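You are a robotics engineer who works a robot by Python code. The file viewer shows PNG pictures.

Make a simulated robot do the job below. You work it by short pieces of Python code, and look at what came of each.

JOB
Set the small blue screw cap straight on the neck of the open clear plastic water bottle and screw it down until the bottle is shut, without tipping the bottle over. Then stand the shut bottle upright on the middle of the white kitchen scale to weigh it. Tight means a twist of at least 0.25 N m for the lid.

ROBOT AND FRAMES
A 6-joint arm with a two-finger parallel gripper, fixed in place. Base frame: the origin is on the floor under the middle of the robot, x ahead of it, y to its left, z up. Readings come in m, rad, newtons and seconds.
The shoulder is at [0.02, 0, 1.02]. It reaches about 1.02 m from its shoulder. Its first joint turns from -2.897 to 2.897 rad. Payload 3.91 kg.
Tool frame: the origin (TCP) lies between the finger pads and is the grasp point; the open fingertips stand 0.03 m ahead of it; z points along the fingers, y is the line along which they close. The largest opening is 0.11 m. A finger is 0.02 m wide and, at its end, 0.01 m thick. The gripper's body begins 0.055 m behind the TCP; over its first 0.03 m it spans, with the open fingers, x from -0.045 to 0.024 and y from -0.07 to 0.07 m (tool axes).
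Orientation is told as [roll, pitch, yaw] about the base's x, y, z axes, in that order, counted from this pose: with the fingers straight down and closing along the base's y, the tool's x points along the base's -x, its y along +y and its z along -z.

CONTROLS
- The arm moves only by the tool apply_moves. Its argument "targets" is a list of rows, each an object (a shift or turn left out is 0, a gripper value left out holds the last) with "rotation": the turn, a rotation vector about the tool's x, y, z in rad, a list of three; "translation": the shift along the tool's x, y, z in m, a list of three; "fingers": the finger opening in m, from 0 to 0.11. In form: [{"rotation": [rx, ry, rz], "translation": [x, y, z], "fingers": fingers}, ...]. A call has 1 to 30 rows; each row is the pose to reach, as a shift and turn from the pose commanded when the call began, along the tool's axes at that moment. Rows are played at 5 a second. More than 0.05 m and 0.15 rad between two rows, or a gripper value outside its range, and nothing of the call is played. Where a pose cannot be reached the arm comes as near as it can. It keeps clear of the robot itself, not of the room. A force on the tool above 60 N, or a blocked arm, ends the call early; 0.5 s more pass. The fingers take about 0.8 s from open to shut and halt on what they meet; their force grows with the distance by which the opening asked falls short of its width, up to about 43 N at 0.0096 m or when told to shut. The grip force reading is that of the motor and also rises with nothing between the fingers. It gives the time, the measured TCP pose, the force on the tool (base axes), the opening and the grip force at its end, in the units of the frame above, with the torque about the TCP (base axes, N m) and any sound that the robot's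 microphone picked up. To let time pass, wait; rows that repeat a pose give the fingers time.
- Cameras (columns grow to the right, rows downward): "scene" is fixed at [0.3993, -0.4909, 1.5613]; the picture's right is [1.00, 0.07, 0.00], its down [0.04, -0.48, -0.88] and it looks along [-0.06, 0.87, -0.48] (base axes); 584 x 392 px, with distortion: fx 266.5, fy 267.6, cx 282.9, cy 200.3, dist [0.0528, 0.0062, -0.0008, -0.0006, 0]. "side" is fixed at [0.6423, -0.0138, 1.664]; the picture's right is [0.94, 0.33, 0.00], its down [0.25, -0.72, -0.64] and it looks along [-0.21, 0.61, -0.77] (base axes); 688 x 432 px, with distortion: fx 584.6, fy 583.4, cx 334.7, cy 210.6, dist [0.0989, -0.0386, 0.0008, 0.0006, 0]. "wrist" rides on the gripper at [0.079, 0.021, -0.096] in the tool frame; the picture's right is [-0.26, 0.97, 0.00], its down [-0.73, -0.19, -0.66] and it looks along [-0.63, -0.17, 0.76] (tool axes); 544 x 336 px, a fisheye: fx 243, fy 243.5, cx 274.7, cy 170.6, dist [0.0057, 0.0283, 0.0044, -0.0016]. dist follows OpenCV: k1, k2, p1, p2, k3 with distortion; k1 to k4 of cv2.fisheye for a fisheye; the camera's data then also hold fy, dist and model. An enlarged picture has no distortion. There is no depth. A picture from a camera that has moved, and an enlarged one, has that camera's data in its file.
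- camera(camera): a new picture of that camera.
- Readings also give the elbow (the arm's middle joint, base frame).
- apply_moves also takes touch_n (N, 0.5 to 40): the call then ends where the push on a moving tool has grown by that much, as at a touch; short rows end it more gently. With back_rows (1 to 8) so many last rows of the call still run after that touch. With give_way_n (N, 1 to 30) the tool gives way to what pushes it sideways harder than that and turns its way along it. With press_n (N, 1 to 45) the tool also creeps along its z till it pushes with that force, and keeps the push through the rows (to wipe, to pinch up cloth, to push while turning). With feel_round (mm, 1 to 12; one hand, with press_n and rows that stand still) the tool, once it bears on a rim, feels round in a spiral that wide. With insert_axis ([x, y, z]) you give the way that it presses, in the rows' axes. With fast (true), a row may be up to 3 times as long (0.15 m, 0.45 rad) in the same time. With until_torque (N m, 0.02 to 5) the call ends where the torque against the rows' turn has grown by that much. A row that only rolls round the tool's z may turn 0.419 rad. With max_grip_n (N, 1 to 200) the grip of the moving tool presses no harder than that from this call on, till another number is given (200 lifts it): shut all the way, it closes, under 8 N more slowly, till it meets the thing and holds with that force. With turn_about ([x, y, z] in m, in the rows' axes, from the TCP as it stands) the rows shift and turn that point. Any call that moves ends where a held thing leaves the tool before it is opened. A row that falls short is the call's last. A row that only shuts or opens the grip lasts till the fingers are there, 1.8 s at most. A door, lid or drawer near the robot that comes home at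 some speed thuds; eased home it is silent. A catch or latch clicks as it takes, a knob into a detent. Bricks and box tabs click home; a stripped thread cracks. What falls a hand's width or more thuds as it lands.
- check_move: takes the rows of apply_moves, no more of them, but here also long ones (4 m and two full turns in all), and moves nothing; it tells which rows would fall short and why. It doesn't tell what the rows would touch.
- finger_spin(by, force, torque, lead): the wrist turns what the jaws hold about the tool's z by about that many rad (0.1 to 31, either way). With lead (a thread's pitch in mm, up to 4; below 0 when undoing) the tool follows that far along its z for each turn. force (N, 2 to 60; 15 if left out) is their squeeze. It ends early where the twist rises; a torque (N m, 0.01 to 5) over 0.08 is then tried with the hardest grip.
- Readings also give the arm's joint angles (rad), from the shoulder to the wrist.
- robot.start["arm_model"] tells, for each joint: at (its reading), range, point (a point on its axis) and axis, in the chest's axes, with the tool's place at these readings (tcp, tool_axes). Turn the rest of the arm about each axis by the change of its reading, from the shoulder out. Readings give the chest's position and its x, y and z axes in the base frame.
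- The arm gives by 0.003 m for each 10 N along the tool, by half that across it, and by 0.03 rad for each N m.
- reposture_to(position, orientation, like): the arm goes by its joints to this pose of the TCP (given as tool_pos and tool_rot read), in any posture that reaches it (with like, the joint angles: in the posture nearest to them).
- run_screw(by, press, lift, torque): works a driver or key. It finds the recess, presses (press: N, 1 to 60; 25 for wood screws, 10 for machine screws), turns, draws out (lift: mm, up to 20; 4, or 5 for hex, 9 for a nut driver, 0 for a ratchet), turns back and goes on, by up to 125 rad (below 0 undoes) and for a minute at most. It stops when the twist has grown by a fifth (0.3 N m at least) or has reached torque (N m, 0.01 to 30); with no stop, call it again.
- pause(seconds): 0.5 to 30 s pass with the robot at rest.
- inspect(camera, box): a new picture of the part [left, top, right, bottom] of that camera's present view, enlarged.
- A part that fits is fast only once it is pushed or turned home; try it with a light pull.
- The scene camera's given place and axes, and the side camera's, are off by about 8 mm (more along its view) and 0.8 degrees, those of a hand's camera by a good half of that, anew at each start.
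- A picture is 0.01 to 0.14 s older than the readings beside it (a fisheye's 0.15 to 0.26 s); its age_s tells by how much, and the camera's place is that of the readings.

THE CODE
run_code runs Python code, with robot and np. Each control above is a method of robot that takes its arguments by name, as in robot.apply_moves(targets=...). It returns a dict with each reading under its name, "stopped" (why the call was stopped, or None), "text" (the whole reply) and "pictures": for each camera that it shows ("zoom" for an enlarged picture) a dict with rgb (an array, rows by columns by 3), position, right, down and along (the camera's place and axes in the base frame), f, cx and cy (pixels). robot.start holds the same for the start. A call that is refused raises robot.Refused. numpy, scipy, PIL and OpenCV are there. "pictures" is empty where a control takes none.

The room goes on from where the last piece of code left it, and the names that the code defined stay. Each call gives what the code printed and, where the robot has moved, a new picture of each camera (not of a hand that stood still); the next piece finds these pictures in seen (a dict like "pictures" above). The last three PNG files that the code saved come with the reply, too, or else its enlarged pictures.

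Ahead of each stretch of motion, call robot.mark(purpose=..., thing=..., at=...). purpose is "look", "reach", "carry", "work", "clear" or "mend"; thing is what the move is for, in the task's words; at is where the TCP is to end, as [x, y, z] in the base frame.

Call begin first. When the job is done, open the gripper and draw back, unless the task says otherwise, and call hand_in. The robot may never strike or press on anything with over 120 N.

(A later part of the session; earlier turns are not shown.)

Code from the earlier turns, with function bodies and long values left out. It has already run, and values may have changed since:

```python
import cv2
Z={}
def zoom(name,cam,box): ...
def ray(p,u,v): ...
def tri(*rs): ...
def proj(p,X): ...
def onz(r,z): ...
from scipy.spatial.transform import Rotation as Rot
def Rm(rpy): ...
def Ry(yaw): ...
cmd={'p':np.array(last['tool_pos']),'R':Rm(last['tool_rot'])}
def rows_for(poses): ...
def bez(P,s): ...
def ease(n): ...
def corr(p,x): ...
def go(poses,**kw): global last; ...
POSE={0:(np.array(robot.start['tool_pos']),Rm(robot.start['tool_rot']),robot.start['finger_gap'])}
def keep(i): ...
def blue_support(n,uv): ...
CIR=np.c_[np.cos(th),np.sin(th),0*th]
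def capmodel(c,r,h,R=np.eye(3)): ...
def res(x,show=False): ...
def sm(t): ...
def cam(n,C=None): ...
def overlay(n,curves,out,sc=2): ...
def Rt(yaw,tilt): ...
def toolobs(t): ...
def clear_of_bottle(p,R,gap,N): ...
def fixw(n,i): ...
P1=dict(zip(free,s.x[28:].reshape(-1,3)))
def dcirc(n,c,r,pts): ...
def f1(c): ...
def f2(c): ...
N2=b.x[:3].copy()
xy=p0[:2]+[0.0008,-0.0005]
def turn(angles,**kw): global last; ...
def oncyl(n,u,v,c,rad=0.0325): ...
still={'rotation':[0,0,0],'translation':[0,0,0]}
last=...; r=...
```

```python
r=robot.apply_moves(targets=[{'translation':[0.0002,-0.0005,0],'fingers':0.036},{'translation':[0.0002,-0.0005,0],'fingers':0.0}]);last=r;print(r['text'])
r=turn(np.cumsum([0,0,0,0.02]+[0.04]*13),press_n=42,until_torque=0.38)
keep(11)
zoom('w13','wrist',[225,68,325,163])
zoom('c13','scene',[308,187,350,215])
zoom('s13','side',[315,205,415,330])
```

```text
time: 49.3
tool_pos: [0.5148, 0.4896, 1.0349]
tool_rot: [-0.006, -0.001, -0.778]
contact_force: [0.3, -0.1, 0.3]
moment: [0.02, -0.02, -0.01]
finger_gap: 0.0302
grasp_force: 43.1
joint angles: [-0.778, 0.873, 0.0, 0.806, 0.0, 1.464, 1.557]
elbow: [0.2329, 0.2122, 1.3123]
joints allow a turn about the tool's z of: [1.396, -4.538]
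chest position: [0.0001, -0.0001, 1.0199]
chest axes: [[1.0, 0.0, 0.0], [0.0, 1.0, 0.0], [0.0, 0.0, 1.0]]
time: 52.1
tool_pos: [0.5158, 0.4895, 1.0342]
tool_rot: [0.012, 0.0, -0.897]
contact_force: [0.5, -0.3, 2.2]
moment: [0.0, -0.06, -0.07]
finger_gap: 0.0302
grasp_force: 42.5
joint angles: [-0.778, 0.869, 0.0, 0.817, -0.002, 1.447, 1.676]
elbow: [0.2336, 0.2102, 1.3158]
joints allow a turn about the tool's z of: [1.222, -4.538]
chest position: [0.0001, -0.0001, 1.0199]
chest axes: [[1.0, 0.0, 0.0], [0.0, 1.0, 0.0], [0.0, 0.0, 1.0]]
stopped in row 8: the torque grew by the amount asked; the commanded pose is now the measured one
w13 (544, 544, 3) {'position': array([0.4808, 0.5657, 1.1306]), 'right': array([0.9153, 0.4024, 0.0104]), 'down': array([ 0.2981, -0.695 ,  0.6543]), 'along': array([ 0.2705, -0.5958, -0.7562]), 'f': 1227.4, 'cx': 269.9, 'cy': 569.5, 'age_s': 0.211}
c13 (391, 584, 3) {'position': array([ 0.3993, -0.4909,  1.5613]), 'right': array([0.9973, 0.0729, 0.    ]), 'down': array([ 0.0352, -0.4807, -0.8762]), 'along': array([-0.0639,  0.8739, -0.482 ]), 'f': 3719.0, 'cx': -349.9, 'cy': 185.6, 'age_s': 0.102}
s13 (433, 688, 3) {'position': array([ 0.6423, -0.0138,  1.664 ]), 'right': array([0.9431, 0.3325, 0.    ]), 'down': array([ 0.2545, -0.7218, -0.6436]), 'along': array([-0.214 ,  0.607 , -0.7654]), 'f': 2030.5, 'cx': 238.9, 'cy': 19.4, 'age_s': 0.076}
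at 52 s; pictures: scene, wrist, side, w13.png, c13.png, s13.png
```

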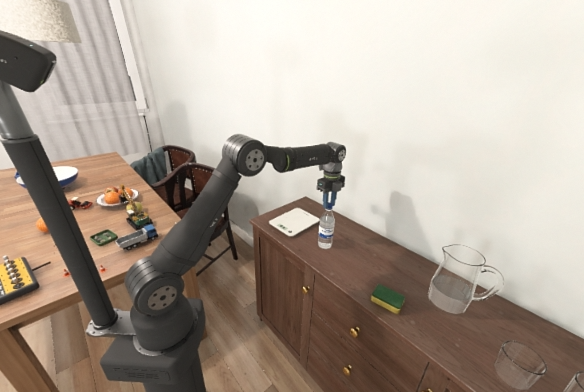

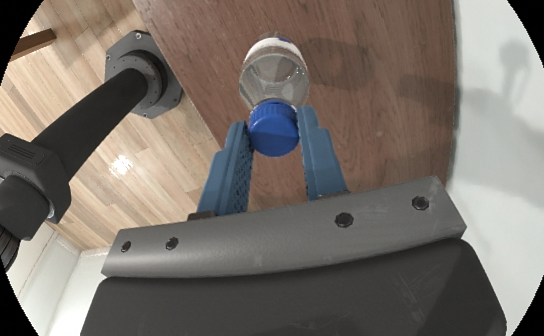

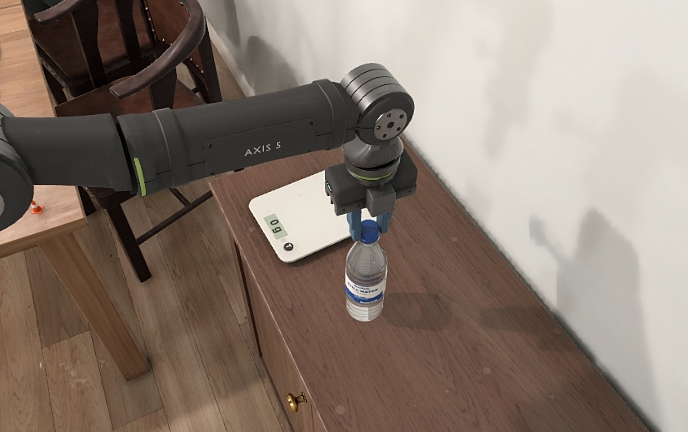

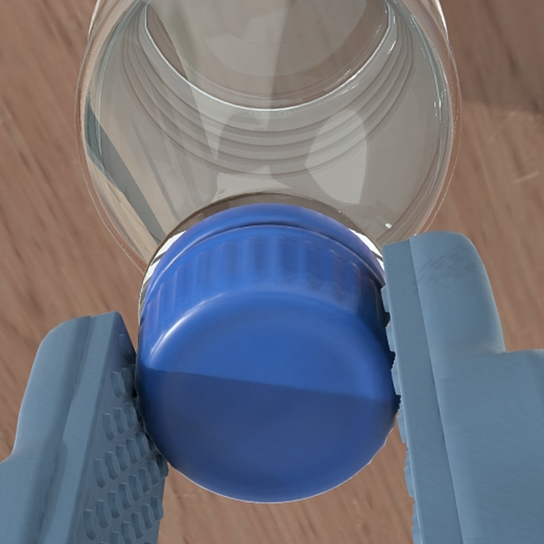

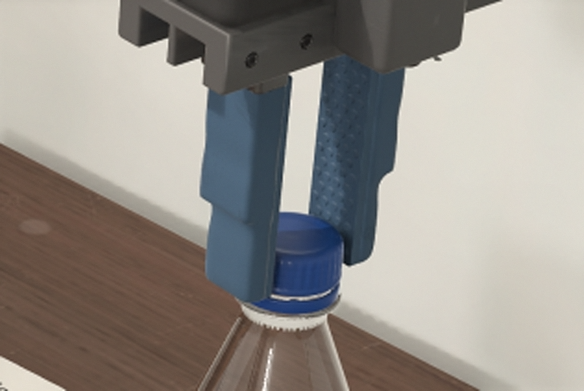

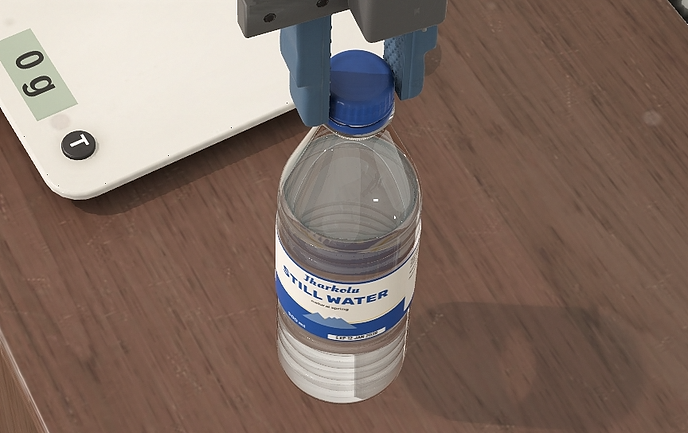

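```python
r=turn(np.cumsum([0,0.03,0.06,0.07,0.06,0.03]),press_n=10,until_torque=0.3)
keep(12)
zoom('w14','wrist',[225,68,325,163])
zoom('c14','scene',[308,187,350,215])
zoom('s14','side',[315,205,415,330])
```

```text
time: 53.8
tool_pos: [0.516, 0.4897, 1.0342]
tool_rot: [0.015, 0.003, -1.145]
contact_force: [0.1, -0.7, 10.9]
moment: [-0.06, -0.11, 0.14]
finger_gap: 0.0302
grasp_force: 43.2
joint angles: [-0.778, 0.869, 0.0, 0.817, -0.002, 1.443, 1.925]
elbow: [0.2336, 0.2102, 1.3158]
joints allow a turn about the tool's z of: [1.047, -4.887]
chest position: [-0.0, -0.0003, 1.0199]
chest axes: [[1.0, 0.0, 0.0001], [0.0, 1.0, 0.0002], [-0.0001, -0.0002, 1.0]]
w14 (544, 544, 3) {'position': array([0.5021, 0.5715, 1.1308]), 'right': array([0.9865, 0.1631, 0.011 ]), 'down': array([ 0.1171, -0.7519,  0.6489]), 'along': array([ 0.114 , -0.6388, -0.7609]), 'f': 1227.4, 'cx': 269.9, 'cy': 569.5, 'age_s': 0.219}
c14 (391, 584, 3) {'position': array([ 0.3993, -0.4909,  1.5613]), 'right': array([0.9973, 0.0729, 0.    ]), 'down': array([ 0.0352, -0.4807, -0.8762]), 'along': array([-0.0639,  0.8739, -0.482 ]), 'f': 3719.0, 'cx': -349.9, 'cy': 185.6, 'age_s': 0.077}
s14 (433, 688, 3) {'position': array([ 0.6423, -0.0138,  1.664 ]), 'right': array([0.9431, 0.3325, 0.    ]), 'down': array([ 0.2545, -0.7218, -0.6436]), 'along': array([-0.214 ,  0.607 , -0.7654]), 'f': 2030.5, 'cx': 238.9, 'cy': 19.4, 'age_s': 0.051}
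at 54 s; pictures: scene, wrist, side, w14.png, c14.png, s14.png
```

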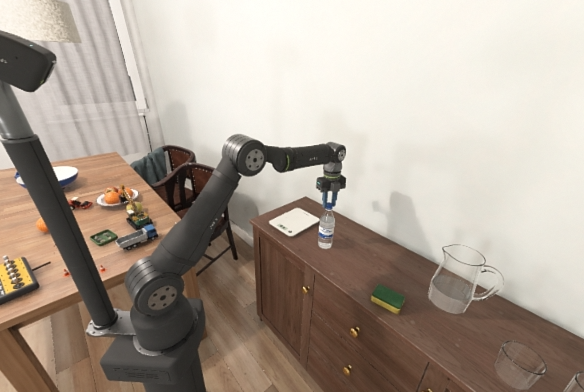

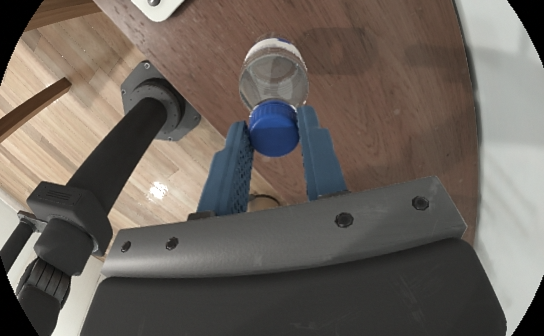

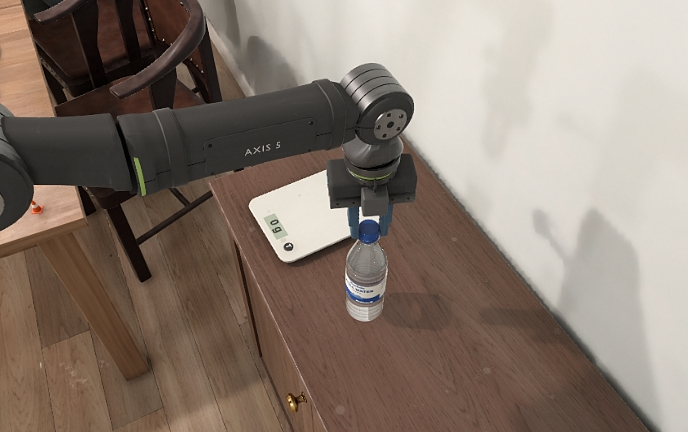

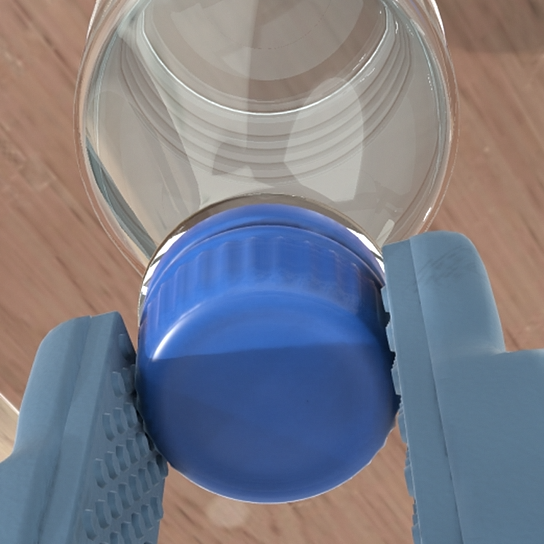

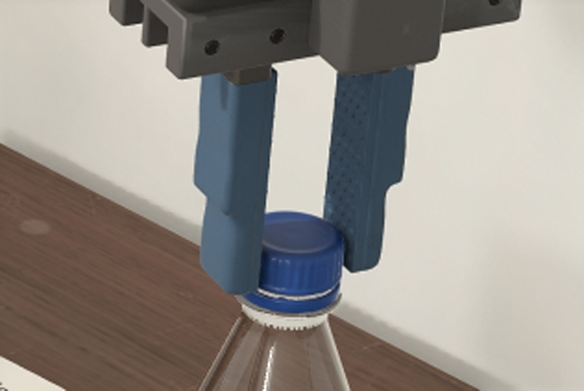

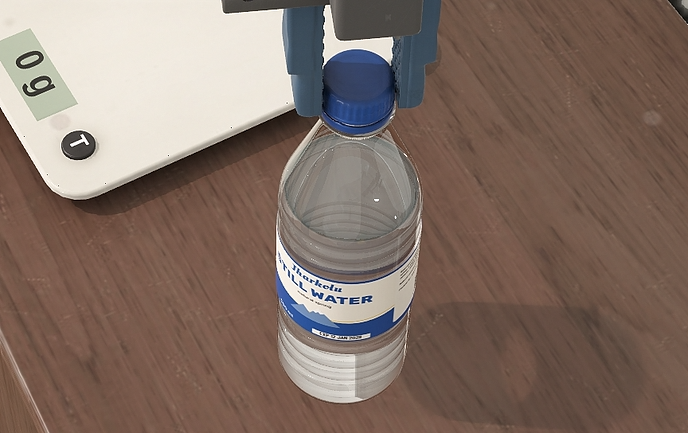

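```python
zs=np.mean([P1[k][2] for k in('spot_scale','lcd1','lcd2')]);print('scale z',zs,[P1[k][2] for k in('spot_scale','lcd1','lcd2','spot3','spot_t')])
cs=[]
for n,uv in[('s_scale',(360,220)),('c_scale',(330,200))]:
    im=Z[n]['rgb'].astype(int);m=(im.min(2)>170).astype(np.uint8)
    _,lab=cv2.connectedComponents(m);ys,xs=np.nonzero(lab==lab[uv[1],uv[0]])
    h=cv2.convexHull(np.c_[xs,ys].astype(np.int32))[:,0]
    W=np.array([onz(ray(cam(n),u,v),zs)[:2] for u,v in h])
    rc=cv2.minAreaRect((W*1000).astype(np.float32));print(n,rc);cs.append(np.array(rc[0])/1000)
SC=np.mean(cs,0);print(SC)
print('neck now',onz(ray(cam('s14'),359,76),1.0155),tri(ray(cam('s14'),359,76),ray(cam('c14'),296,235)))
pp,RR,_=POSE[12];print('tool z',RR[:,2],'cap',pp+RR@[0.0005,0,0.031])
for n in('s9','s12','s14'):
    overlay(n,[(np.r_[N2[:2],0.806]+CIR*0.032,(255,0,255)),(np.r_[N2[:2],1.014]+CIR*0.0153,(255,255,0))],'o_'+n+'.png')
```

```text
scale z 0.8180429038248701 [np.float64(0.8180602118355075), np.float64(0.8184051747917742), np.float64(0.8176633248473286), np.float64(0.8004111901886302), np.float64(0.8004479746663592)]
s_scale ((369.39093017578125, 649.9202270507812), (219.53831481933594, 168.59996032714844), 48.17155838012695)
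c_scale ((369.0708312988281, 648.7241821289062), (222.92227172851562, 168.433349609375), 47.929725646972656)
[0.3692 0.6493]
neck now [0.5173 0.4895 1.0155] (array([0.5174, 0.489 , 1.0162]), array([0.0001, 0.0001]))
tool z [ 0.0124  0.0089 -0.9999] cap [0.5162 0.4904 1.0032]
at 54 s; pictures: o_s9.png, o_s12.png, o_s14.png
```

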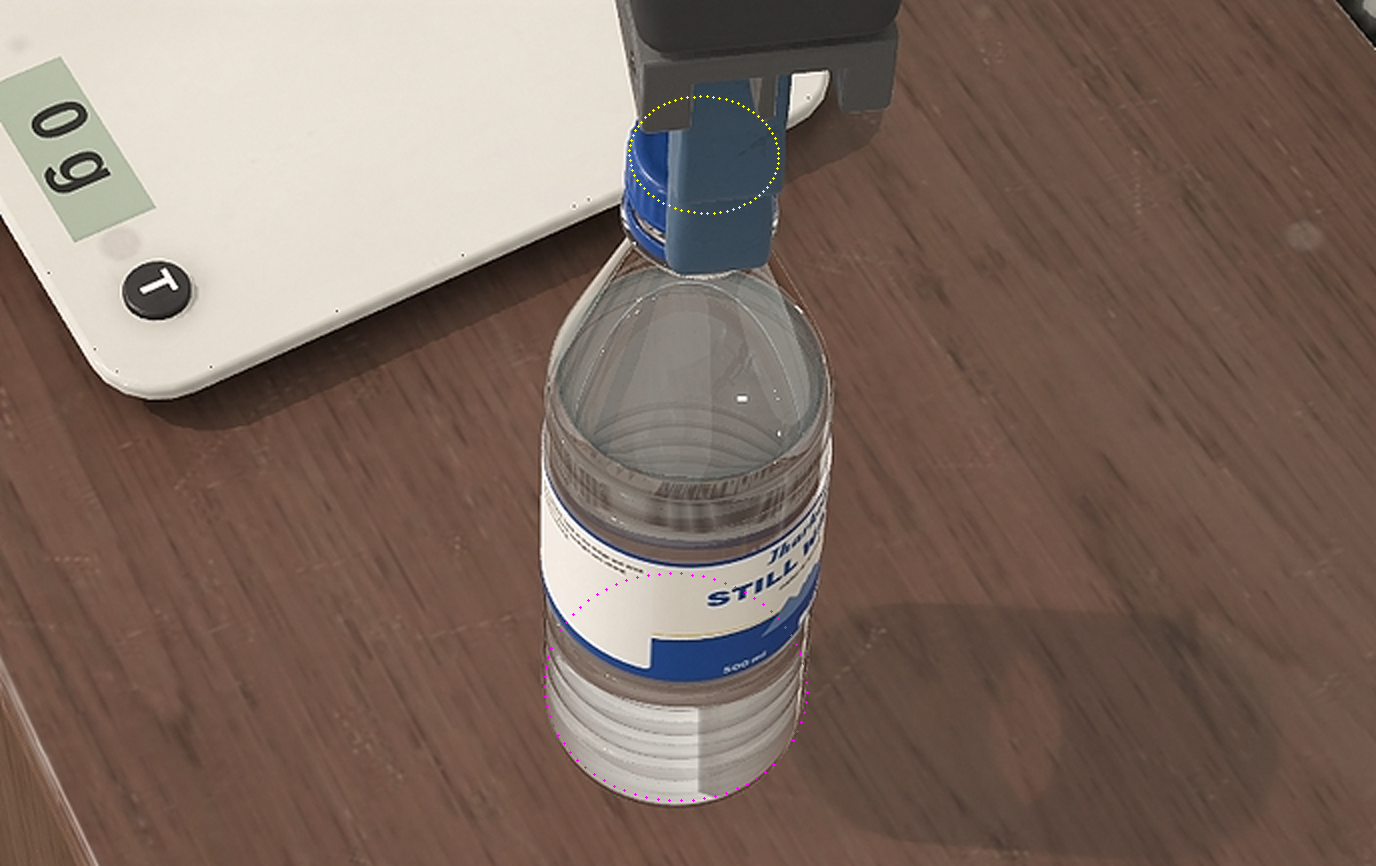

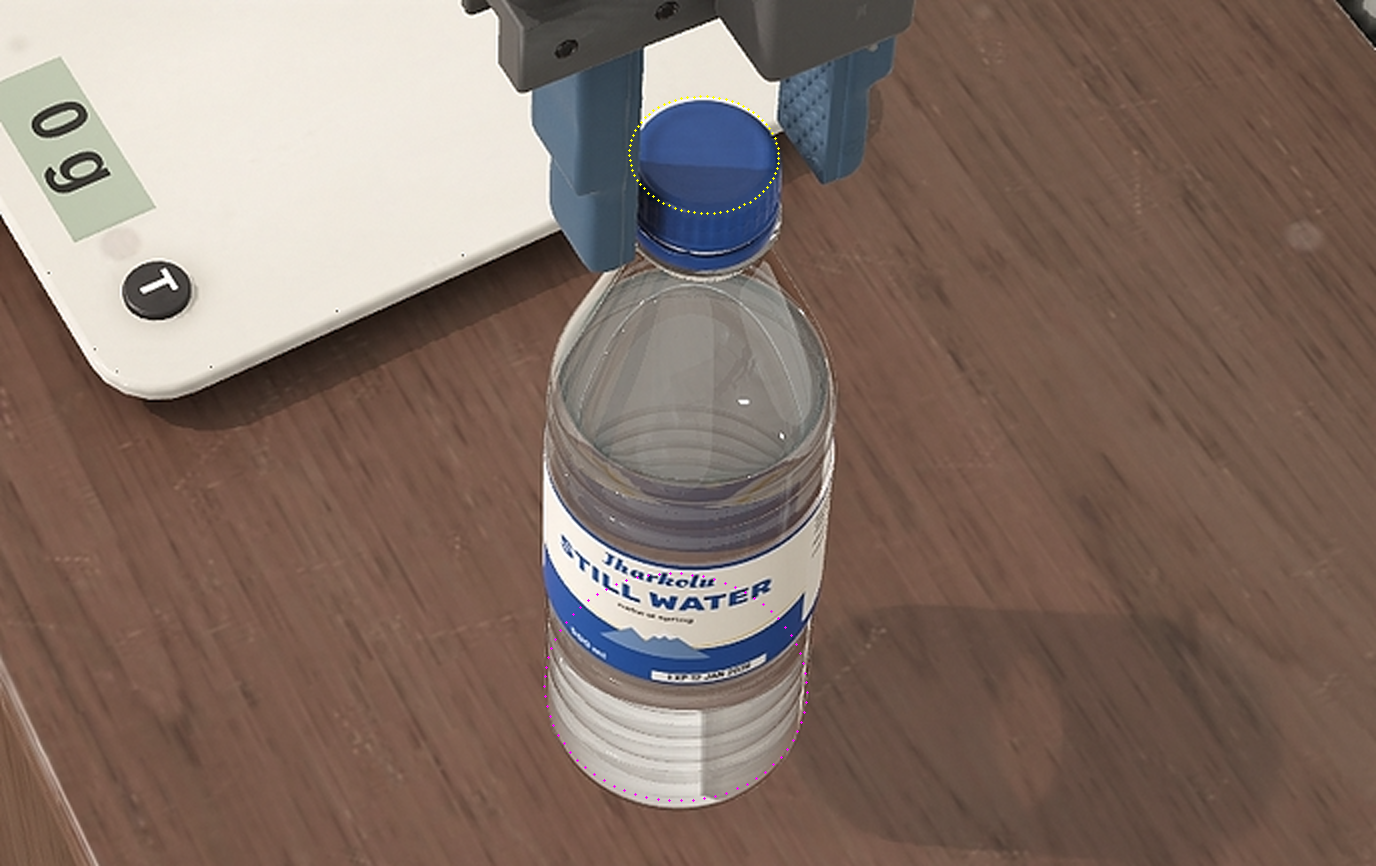

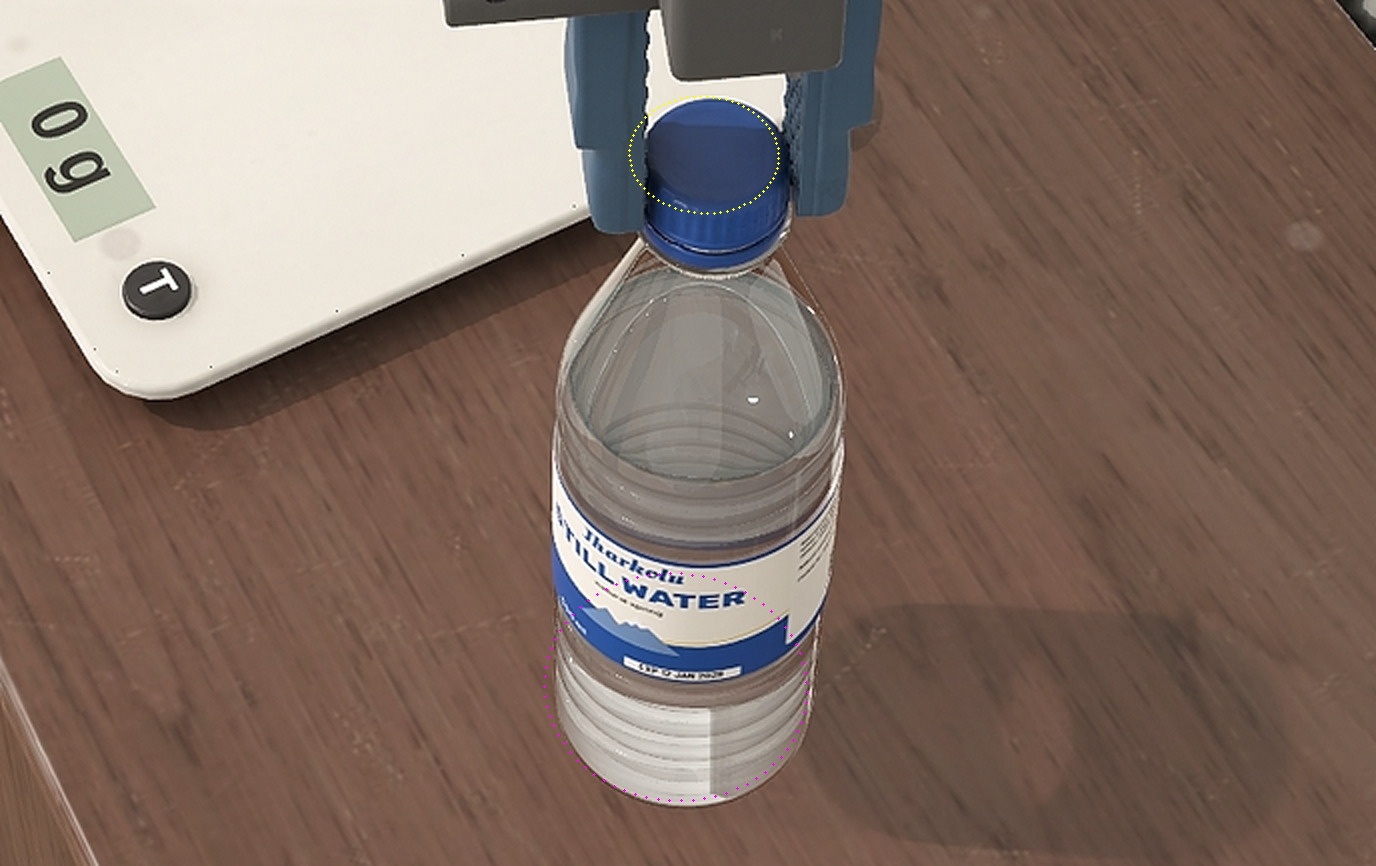

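```python
YS=-1.145
tgt=np.array([0.3688,0.6503,1.062])
p0=cmd['p'].copy();n=20;path=[]
for i in range(n):
    t=(i+1)/n;u=sm((t-0.12)/0.78)
    z=p0[2]+(1.080-p0[2])*sm(t/0.38)-(1.080-tgt[2])*sm((t-0.68)/0.32)
    R=Rot.from_rotvec(Rot.from_matrix(Ry(YS)@cmd['R'].T).as_rotvec()*sm(t/0.4)).as_matrix()@cmd['R']
    path.append((np.r_[p0[:2]+(tgt-p0)[:2]*u,z],R,None))
chk=robot.check_move(targets=rows_for(path))['text'];print(chk)
if 'every row' in chk:
    robot.mark(purpose='carry',thing='shut water bottle',at=[0.3688,0.6503,1.052])
    r=go(path);keep(13)
    zoom('w15','wrist',[170,0,380,170])
    zoom('c15','scene',[255,160,335,245])
    zoom('s15','side',[230,100,410,275])
```

```text
every row is in reach
time: 57.9
tool_pos: [0.3679, 0.6505, 1.0573]
tool_rot: [-0.005, 0.002, -1.145]
contact_force: [-0.3, -0.5, -4.5]
moment: [0.03, -0.02, 0.01]
finger_gap: 0.0302
grasp_force: 43.1
joint angles: [-1.077, 1.002, 0.0, 0.518, 0.003, 1.625, 2.224]
elbow: [0.1798, 0.2968, 1.2718]
joints allow a turn about the tool's z of: [0.698, -5.236]
chest position: [0.0002, 0.0, 1.0199]
chest axes: [[1.0, 0.0, -0.0001], [0.0, 1.0, -0.0001], [0.0001, 0.0001, 1.0]]
w15 (544, 544, 3) {'position': array([0.3546, 0.7318, 1.1537]), 'right': array([ 0.9866,  0.1632, -0.0058]), 'down': array([ 0.1271, -0.7443,  0.6555]), 'along': array([ 0.1027, -0.6475, -0.7551]), 'f': 493.9, 'cx': 270.9, 'cy': 493.1, 'age_s': 0.215}
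c15 (391, 584, 3) {'position': array([ 0.3993, -0.4909,  1.5613]), 'right': array([0.9973, 0.0729, 0.    ]), 'down': array([ 0.0352, -0.4807, -0.8762]), 'along': array([-0.0639,  0.8739, -0.482 ]), 'f': 1233.5, 'cx': 235.9, 'cy': 185.5, 'age_s': 0.073}
s15 (433, 688, 3) {'position': array([ 0.6423, -0.0138,  1.664 ]), 'right': array([0.9431, 0.3325, 0.    ]), 'down': array([ 0.2545, -0.7218, -0.6436]), 'along': array([-0.214 ,  0.607 , -0.7654]), 'f': 1447.8, 'cx': 380.0, 'cy': 273.5, 'age_s': 0.114}
at 58 s; pictures: scene, wrist, side, w15.png, c15.png, s15.png
```

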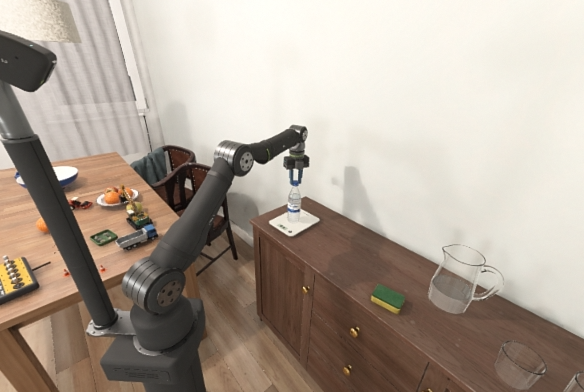

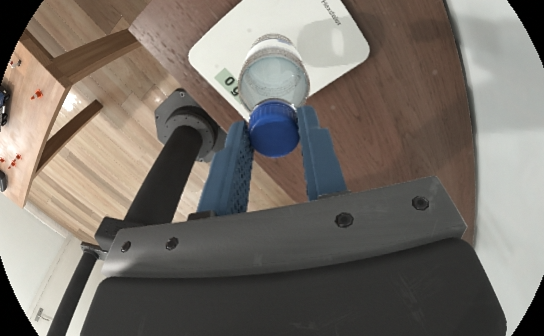

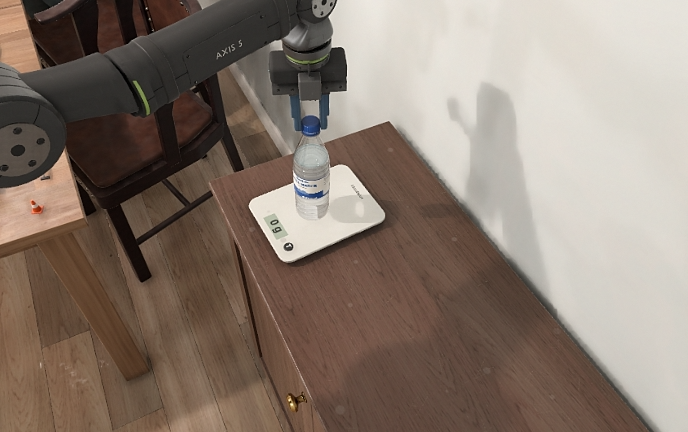

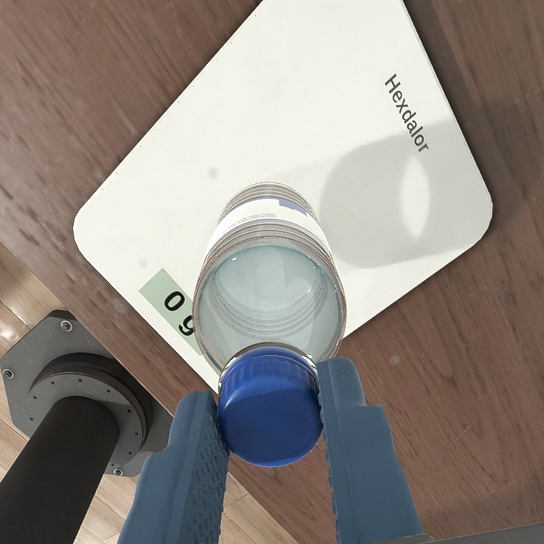

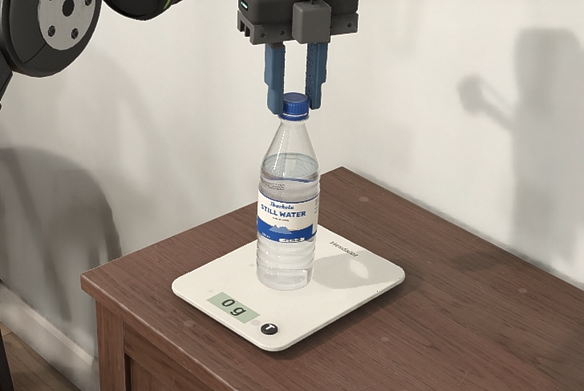

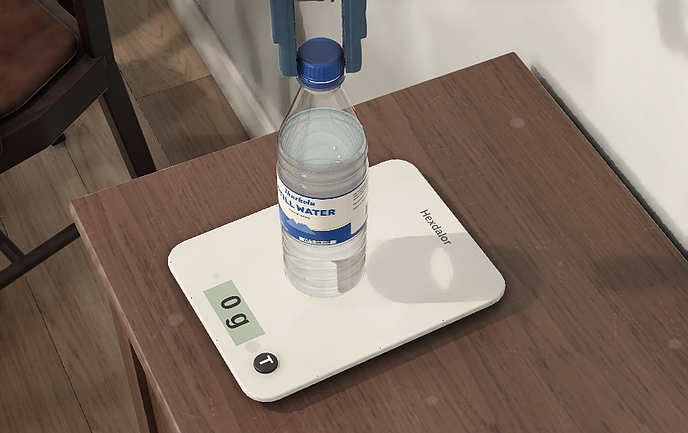

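```python
for n in('s15','c15'):
    overlay(n,[(np.r_[SC,0.830]+CIR*0.032,(255,0,255)),(np.r_[SC,1.037]+CIR*0.0153,(255,255,0))],'o_'+n+'.png')
print(tri(ray(cam('s15'),324,265),ray(cam('c15'),285,273)),tri(ray(cam('s15'),321,53),ray(cam('c15'),295,99)))
```

```text
(array([0.3652, 0.6424, 0.8307]), array([0.0006, 0.0006])) (array([0.3688, 0.649 , 1.038 ]), array([0.0002, 0.0002]))
at 58 s; pictures: o_s15.png, o_c15.png
```

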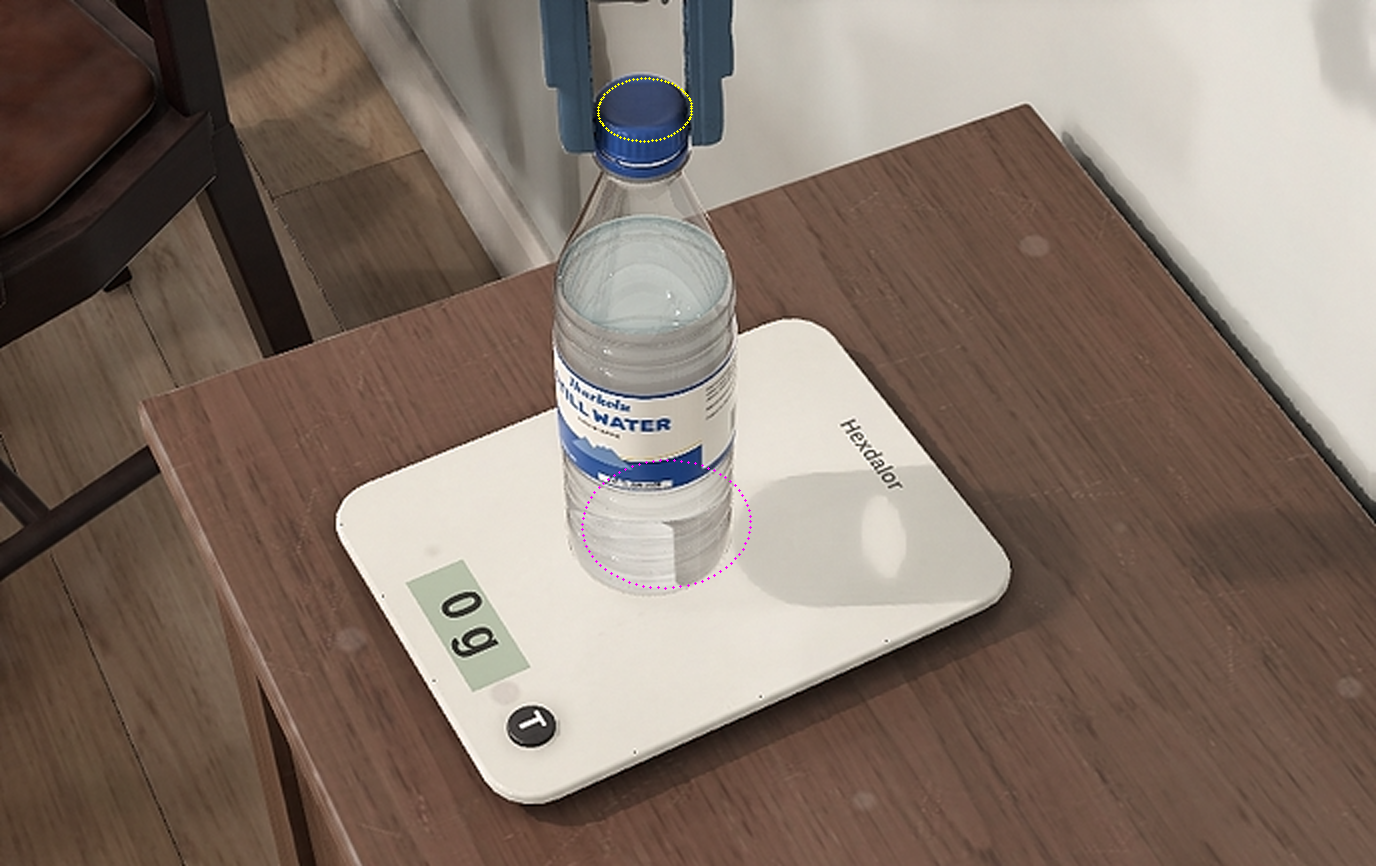

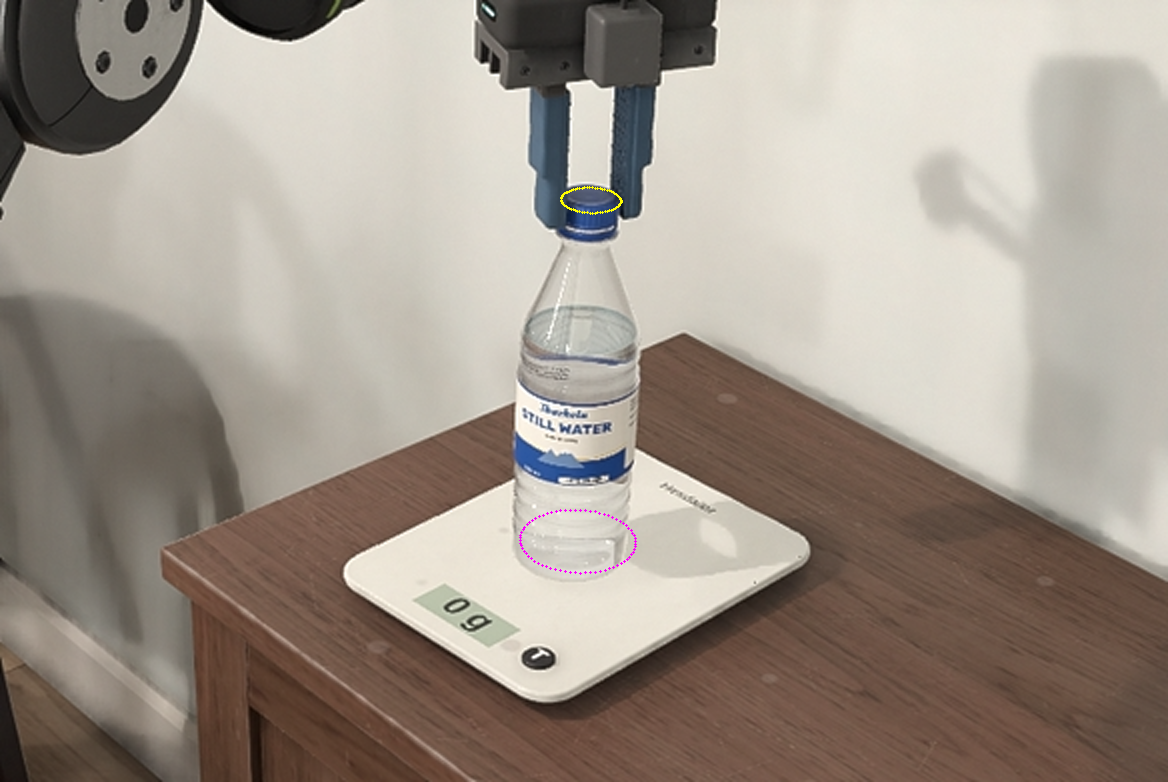

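```python
p0=cmd['p'].copy();Rs=cmd['R'].copy()
w=np.array([0.020,-0.017,0.0])
print((Rot.from_rotvec(w).as_matrix()@Rs)[:,2])
path=[]
for k,d in[(0.4,.001),(0.85,.002),(1,.003),(1,.0045),(1,.006),(1,.0072),(1,.0085),(1,.0095)]:
    path.append((p0+[0.0012*k,0.0018*k,-d],Rot.from_rotvec(w*k).as_matrix()@Rs,None))
robot.mark(purpose='carry',thing='shut water bottle',at=[0.370,0.652,1.052])
r=go(path,touch_n=5)
zoom('c16','scene',[255,160,335,245])
zoom('s16','side',[230,100,410,275])
for n in('s16','c16'):
    overlay(n,[(np.r_[SC,0.8236]+CIR*0.032,(255,0,255)),(np.r_[SC,1.0315]+CIR*0.0153,(255,255,0))],'o_'+n+'.png')
```

```text
[ 0.017   0.02   -0.9997]
time: 60.0
tool_pos: [0.3715, 0.6527, 1.0514]
tool_rot: [0.013, 0.008, -1.147]
contact_force: [-0.3, 0.0, -2.6]
moment: [0.02, -0.05, -0.01]
finger_gap: 0.0302
grasp_force: 43.4
joint angles: [-1.079, 0.998, 0.0, 0.536, 0.0, 1.592, 2.224]
elbow: [0.1789, 0.2957, 1.2722]
joints allow a turn about the tool's z of: [0.698, -5.236]
chest position: [0.0001, -0.0001, 1.0199]
chest axes: [[1.0, 0.0, 0.0], [0.0, 1.0, -0.0001], [0.0, 0.0001, 1.0]]
stopped in row 8: the force on the tool changed by as much as was asked; the commanded pose now lies on the row's line, as far along as the tool got
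c16 (391, 584, 3) {'position': array([ 0.3993, -0.4909,  1.5613]), 'right': array([0.9973, 0.0729, 0.    ]), 'down': array([ 0.0352, -0.4807, -0.8762]), 'along': array([-0.0639,  0.8739, -0.482 ]), 'f': 1233.5, 'cx': 235.9, 'cy': 185.5, 'age_s': 0.077}
s16 (433, 688, 3) {'position': array([ 0.6423, -0.0138,  1.664 ]), 'right': array([0.9431, 0.3325, 0.    ]), 'down': array([ 0.2545, -0.7218, -0.6436]), 'along': array([-0.214 ,  0.607 , -0.7654]), 'f': 1447.8, 'cx': 380.0, 'cy': 273.5, 'age_s': 0.118}
at 60 s; pictures: scene, wrist, side, s16.png, o_s16.png, o_c16.png
```

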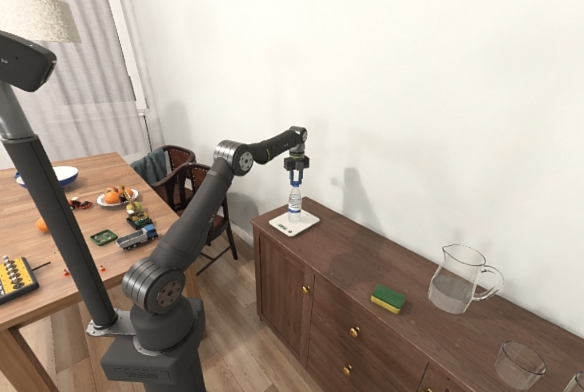

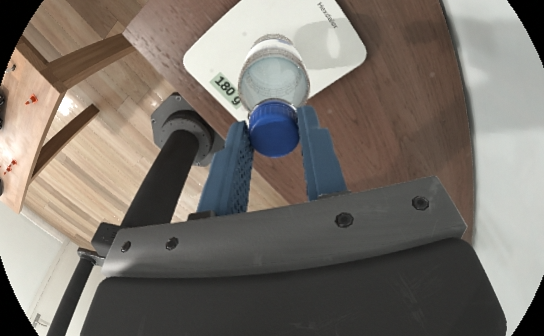

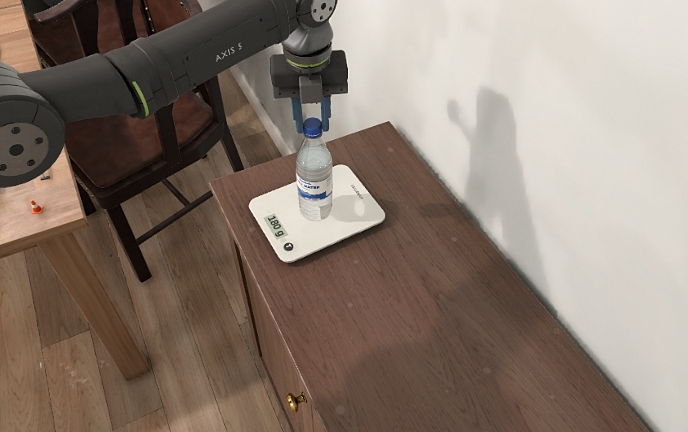

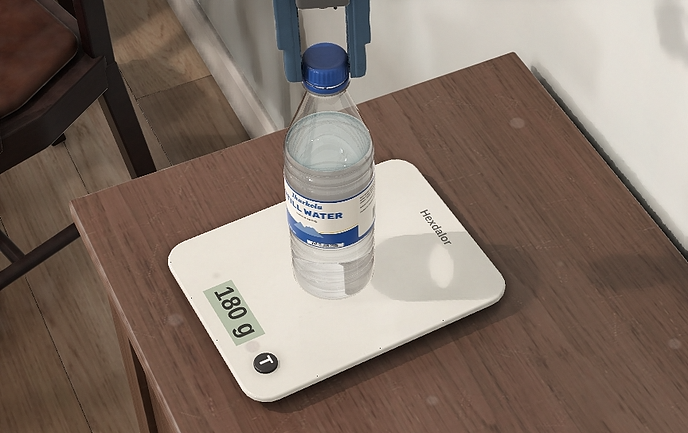

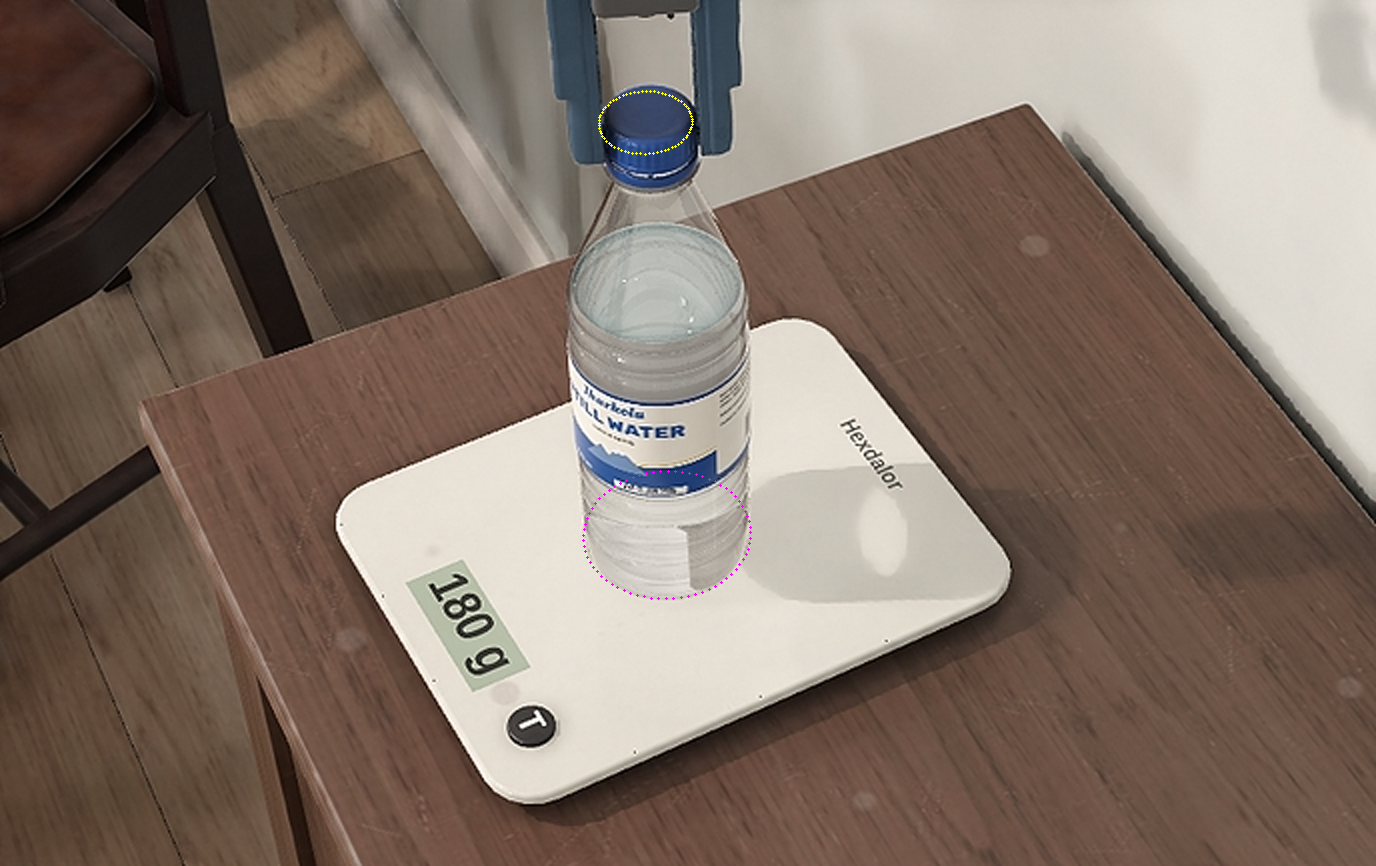

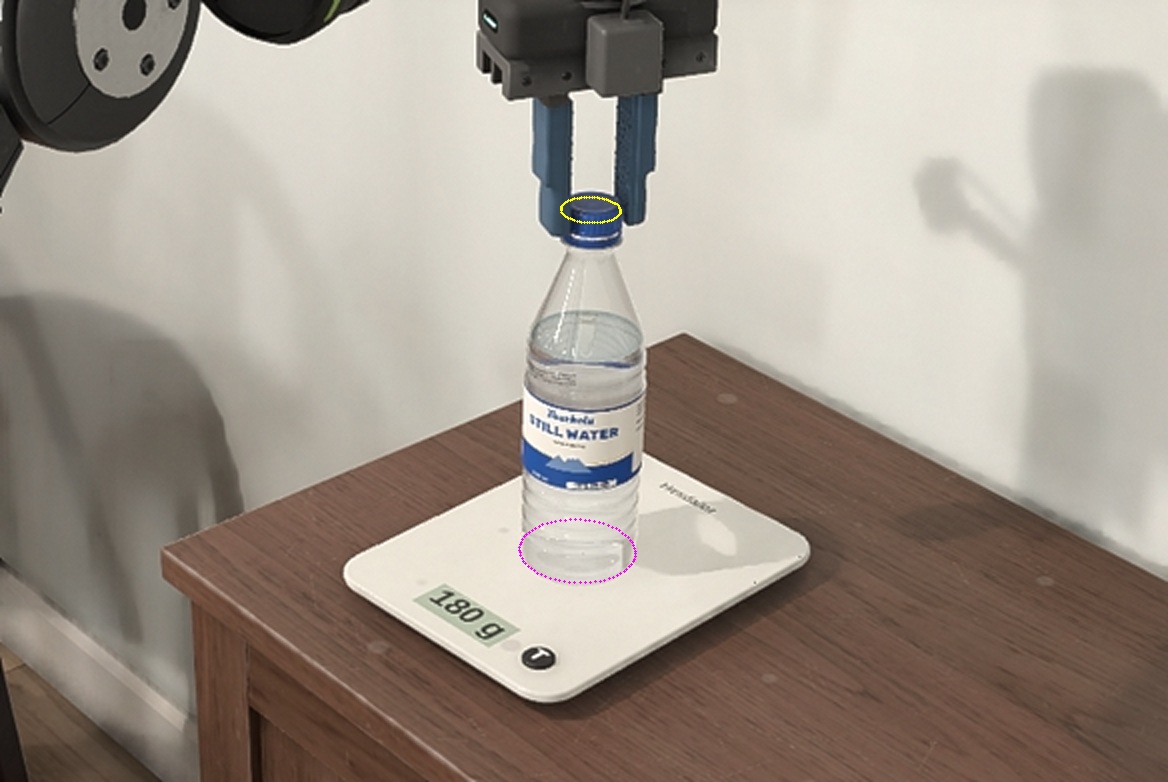

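```python
p0=cmd['p'].copy();Rs=cmd['R'].copy();end=np.array([0.305,0.53,1.14])
path=[(p0,Rs,0.07)]+[(bez([p0,p0+[-0.003,-0.008,0.06],end],u),Rs,0.07+0.04*min(1,2*u)) for u in ease(9)]
chk=robot.check_move(targets=rows_for(path))['text'];print(chk)
if 'every row' in chk:
    robot.mark(purpose='clear',thing='shut water bottle',at=end.tolist())
    r=go(path)
    zoom('c17','scene',[255,160,335,245])
    zoom('s17','side',[230,100,410,275])
    zoom('s18','side',[280,108,345,153])
    print('cap top',onz(ray(cam('s17'),326,58),1.0325),'scale',SC)
```

```text
every row is in reach
time: 62.8
tool_pos: [0.3031, 0.5306, 1.1383]
tool_rot: [0.014, 0.011, -1.143]
contact_force: [-0.6, 0.0, 0.2]
moment: [0.03, 0.02, 0.0]
finger_gap: 0.1097
grasp_force: 0.1
joint angles: [-1.08, 0.564, 0.0, 1.052, 0.0, 1.508, 2.225]
elbow: [0.1147, 0.1745, 1.3928]
joints allow a turn about the tool's z of: [0.698, -5.236]
chest position: [0.0002, -0.0001, 1.0199]
chest axes: [[1.0, 0.0, -0.0001], [0.0, 1.0, 0.0], [0.0001, 0.0, 1.0]]
c17 (391, 584, 3) {'position': array([ 0.3993, -0.4909,  1.5613]), 'right': array([0.9973, 0.0729, 0.    ]), 'down': array([ 0.0352, -0.4807, -0.8762]), 'along': array([-0.0639,  0.8739, -0.482 ]), 'f': 1233.5, 'cx': 235.9, 'cy': 185.5, 'age_s': 0.063}
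s17 (433, 688, 3) {'position': array([ 0.6423, -0.0138,  1.664 ]), 'right': array([0.9431, 0.3325, 0.    ]), 'down': array([ 0.2545, -0.7218, -0.6436]), 'along': array([-0.214 ,  0.607 , -0.7654]), 'f': 1447.8, 'cx': 380.0, 'cy': 273.5, 'age_s': 0.104}
s18 (433, 688, 3) {'position': array([ 0.6423, -0.0138,  1.664 ]), 'right': array([0.9431, 0.3325, 0.    ]), 'down': array([ 0.2545, -0.7218, -0.6436]), 'along': array([-0.214 ,  0.607 , -0.7654]), 'f': 5639.1, 'cx': 557.8, 'cy': 988.7, 'age_s': 0.104}
cap top [0.371  0.6515 1.0325] scale [0.3692 0.6493]
at 63 s; pictures: scene, wrist, side, c17.png, s17.png, s18.png
```

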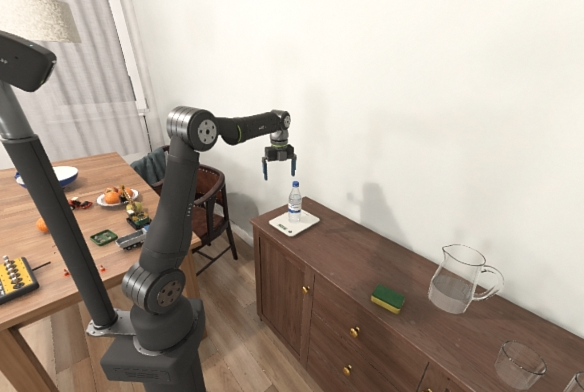

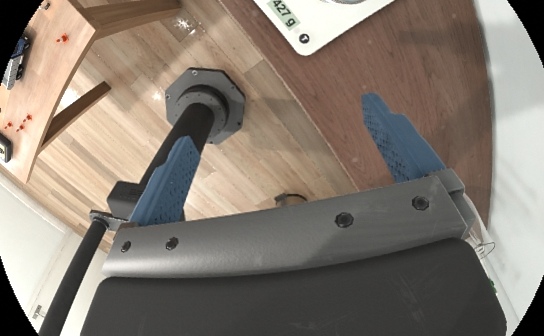

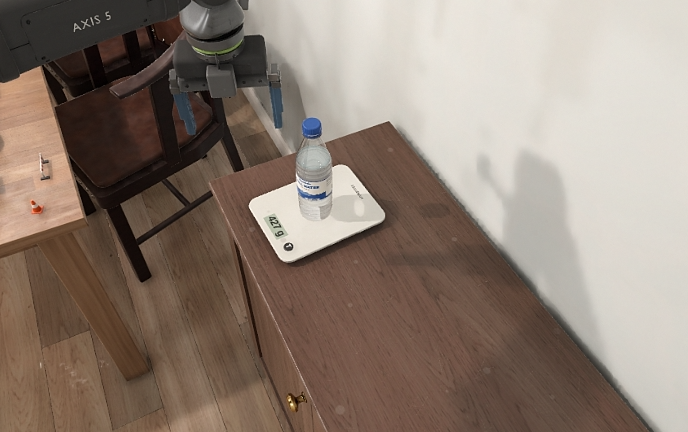

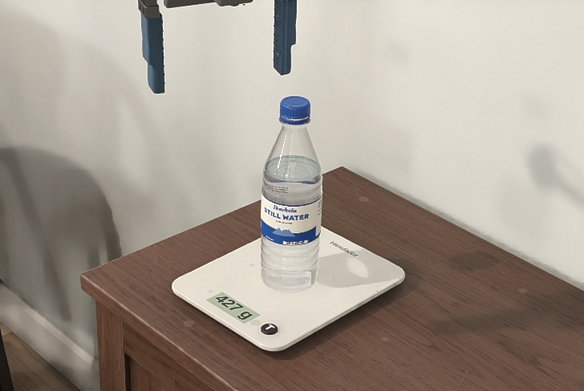

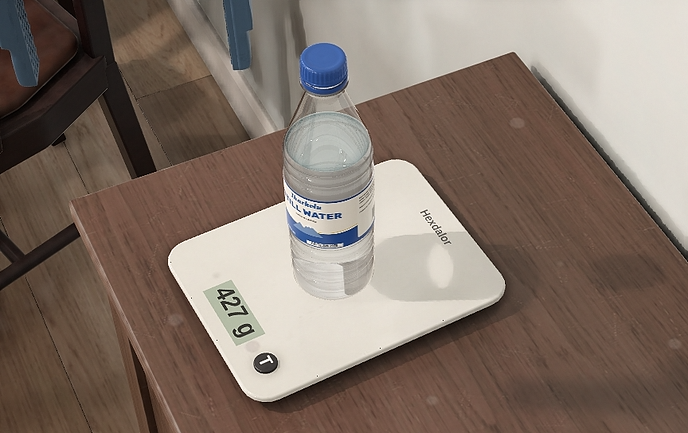

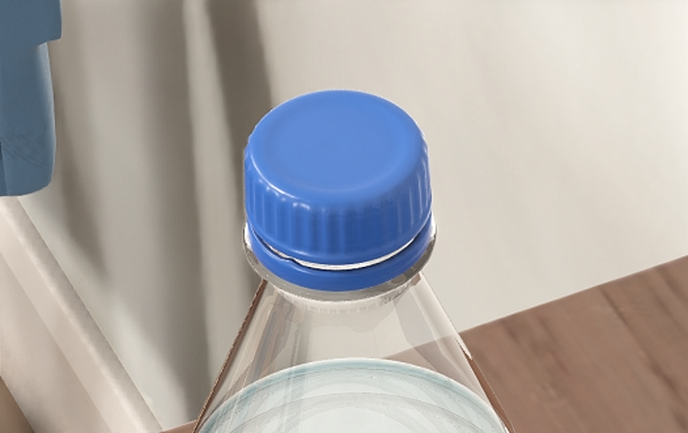

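Request:
hand_in()

```text
Handed in.
```

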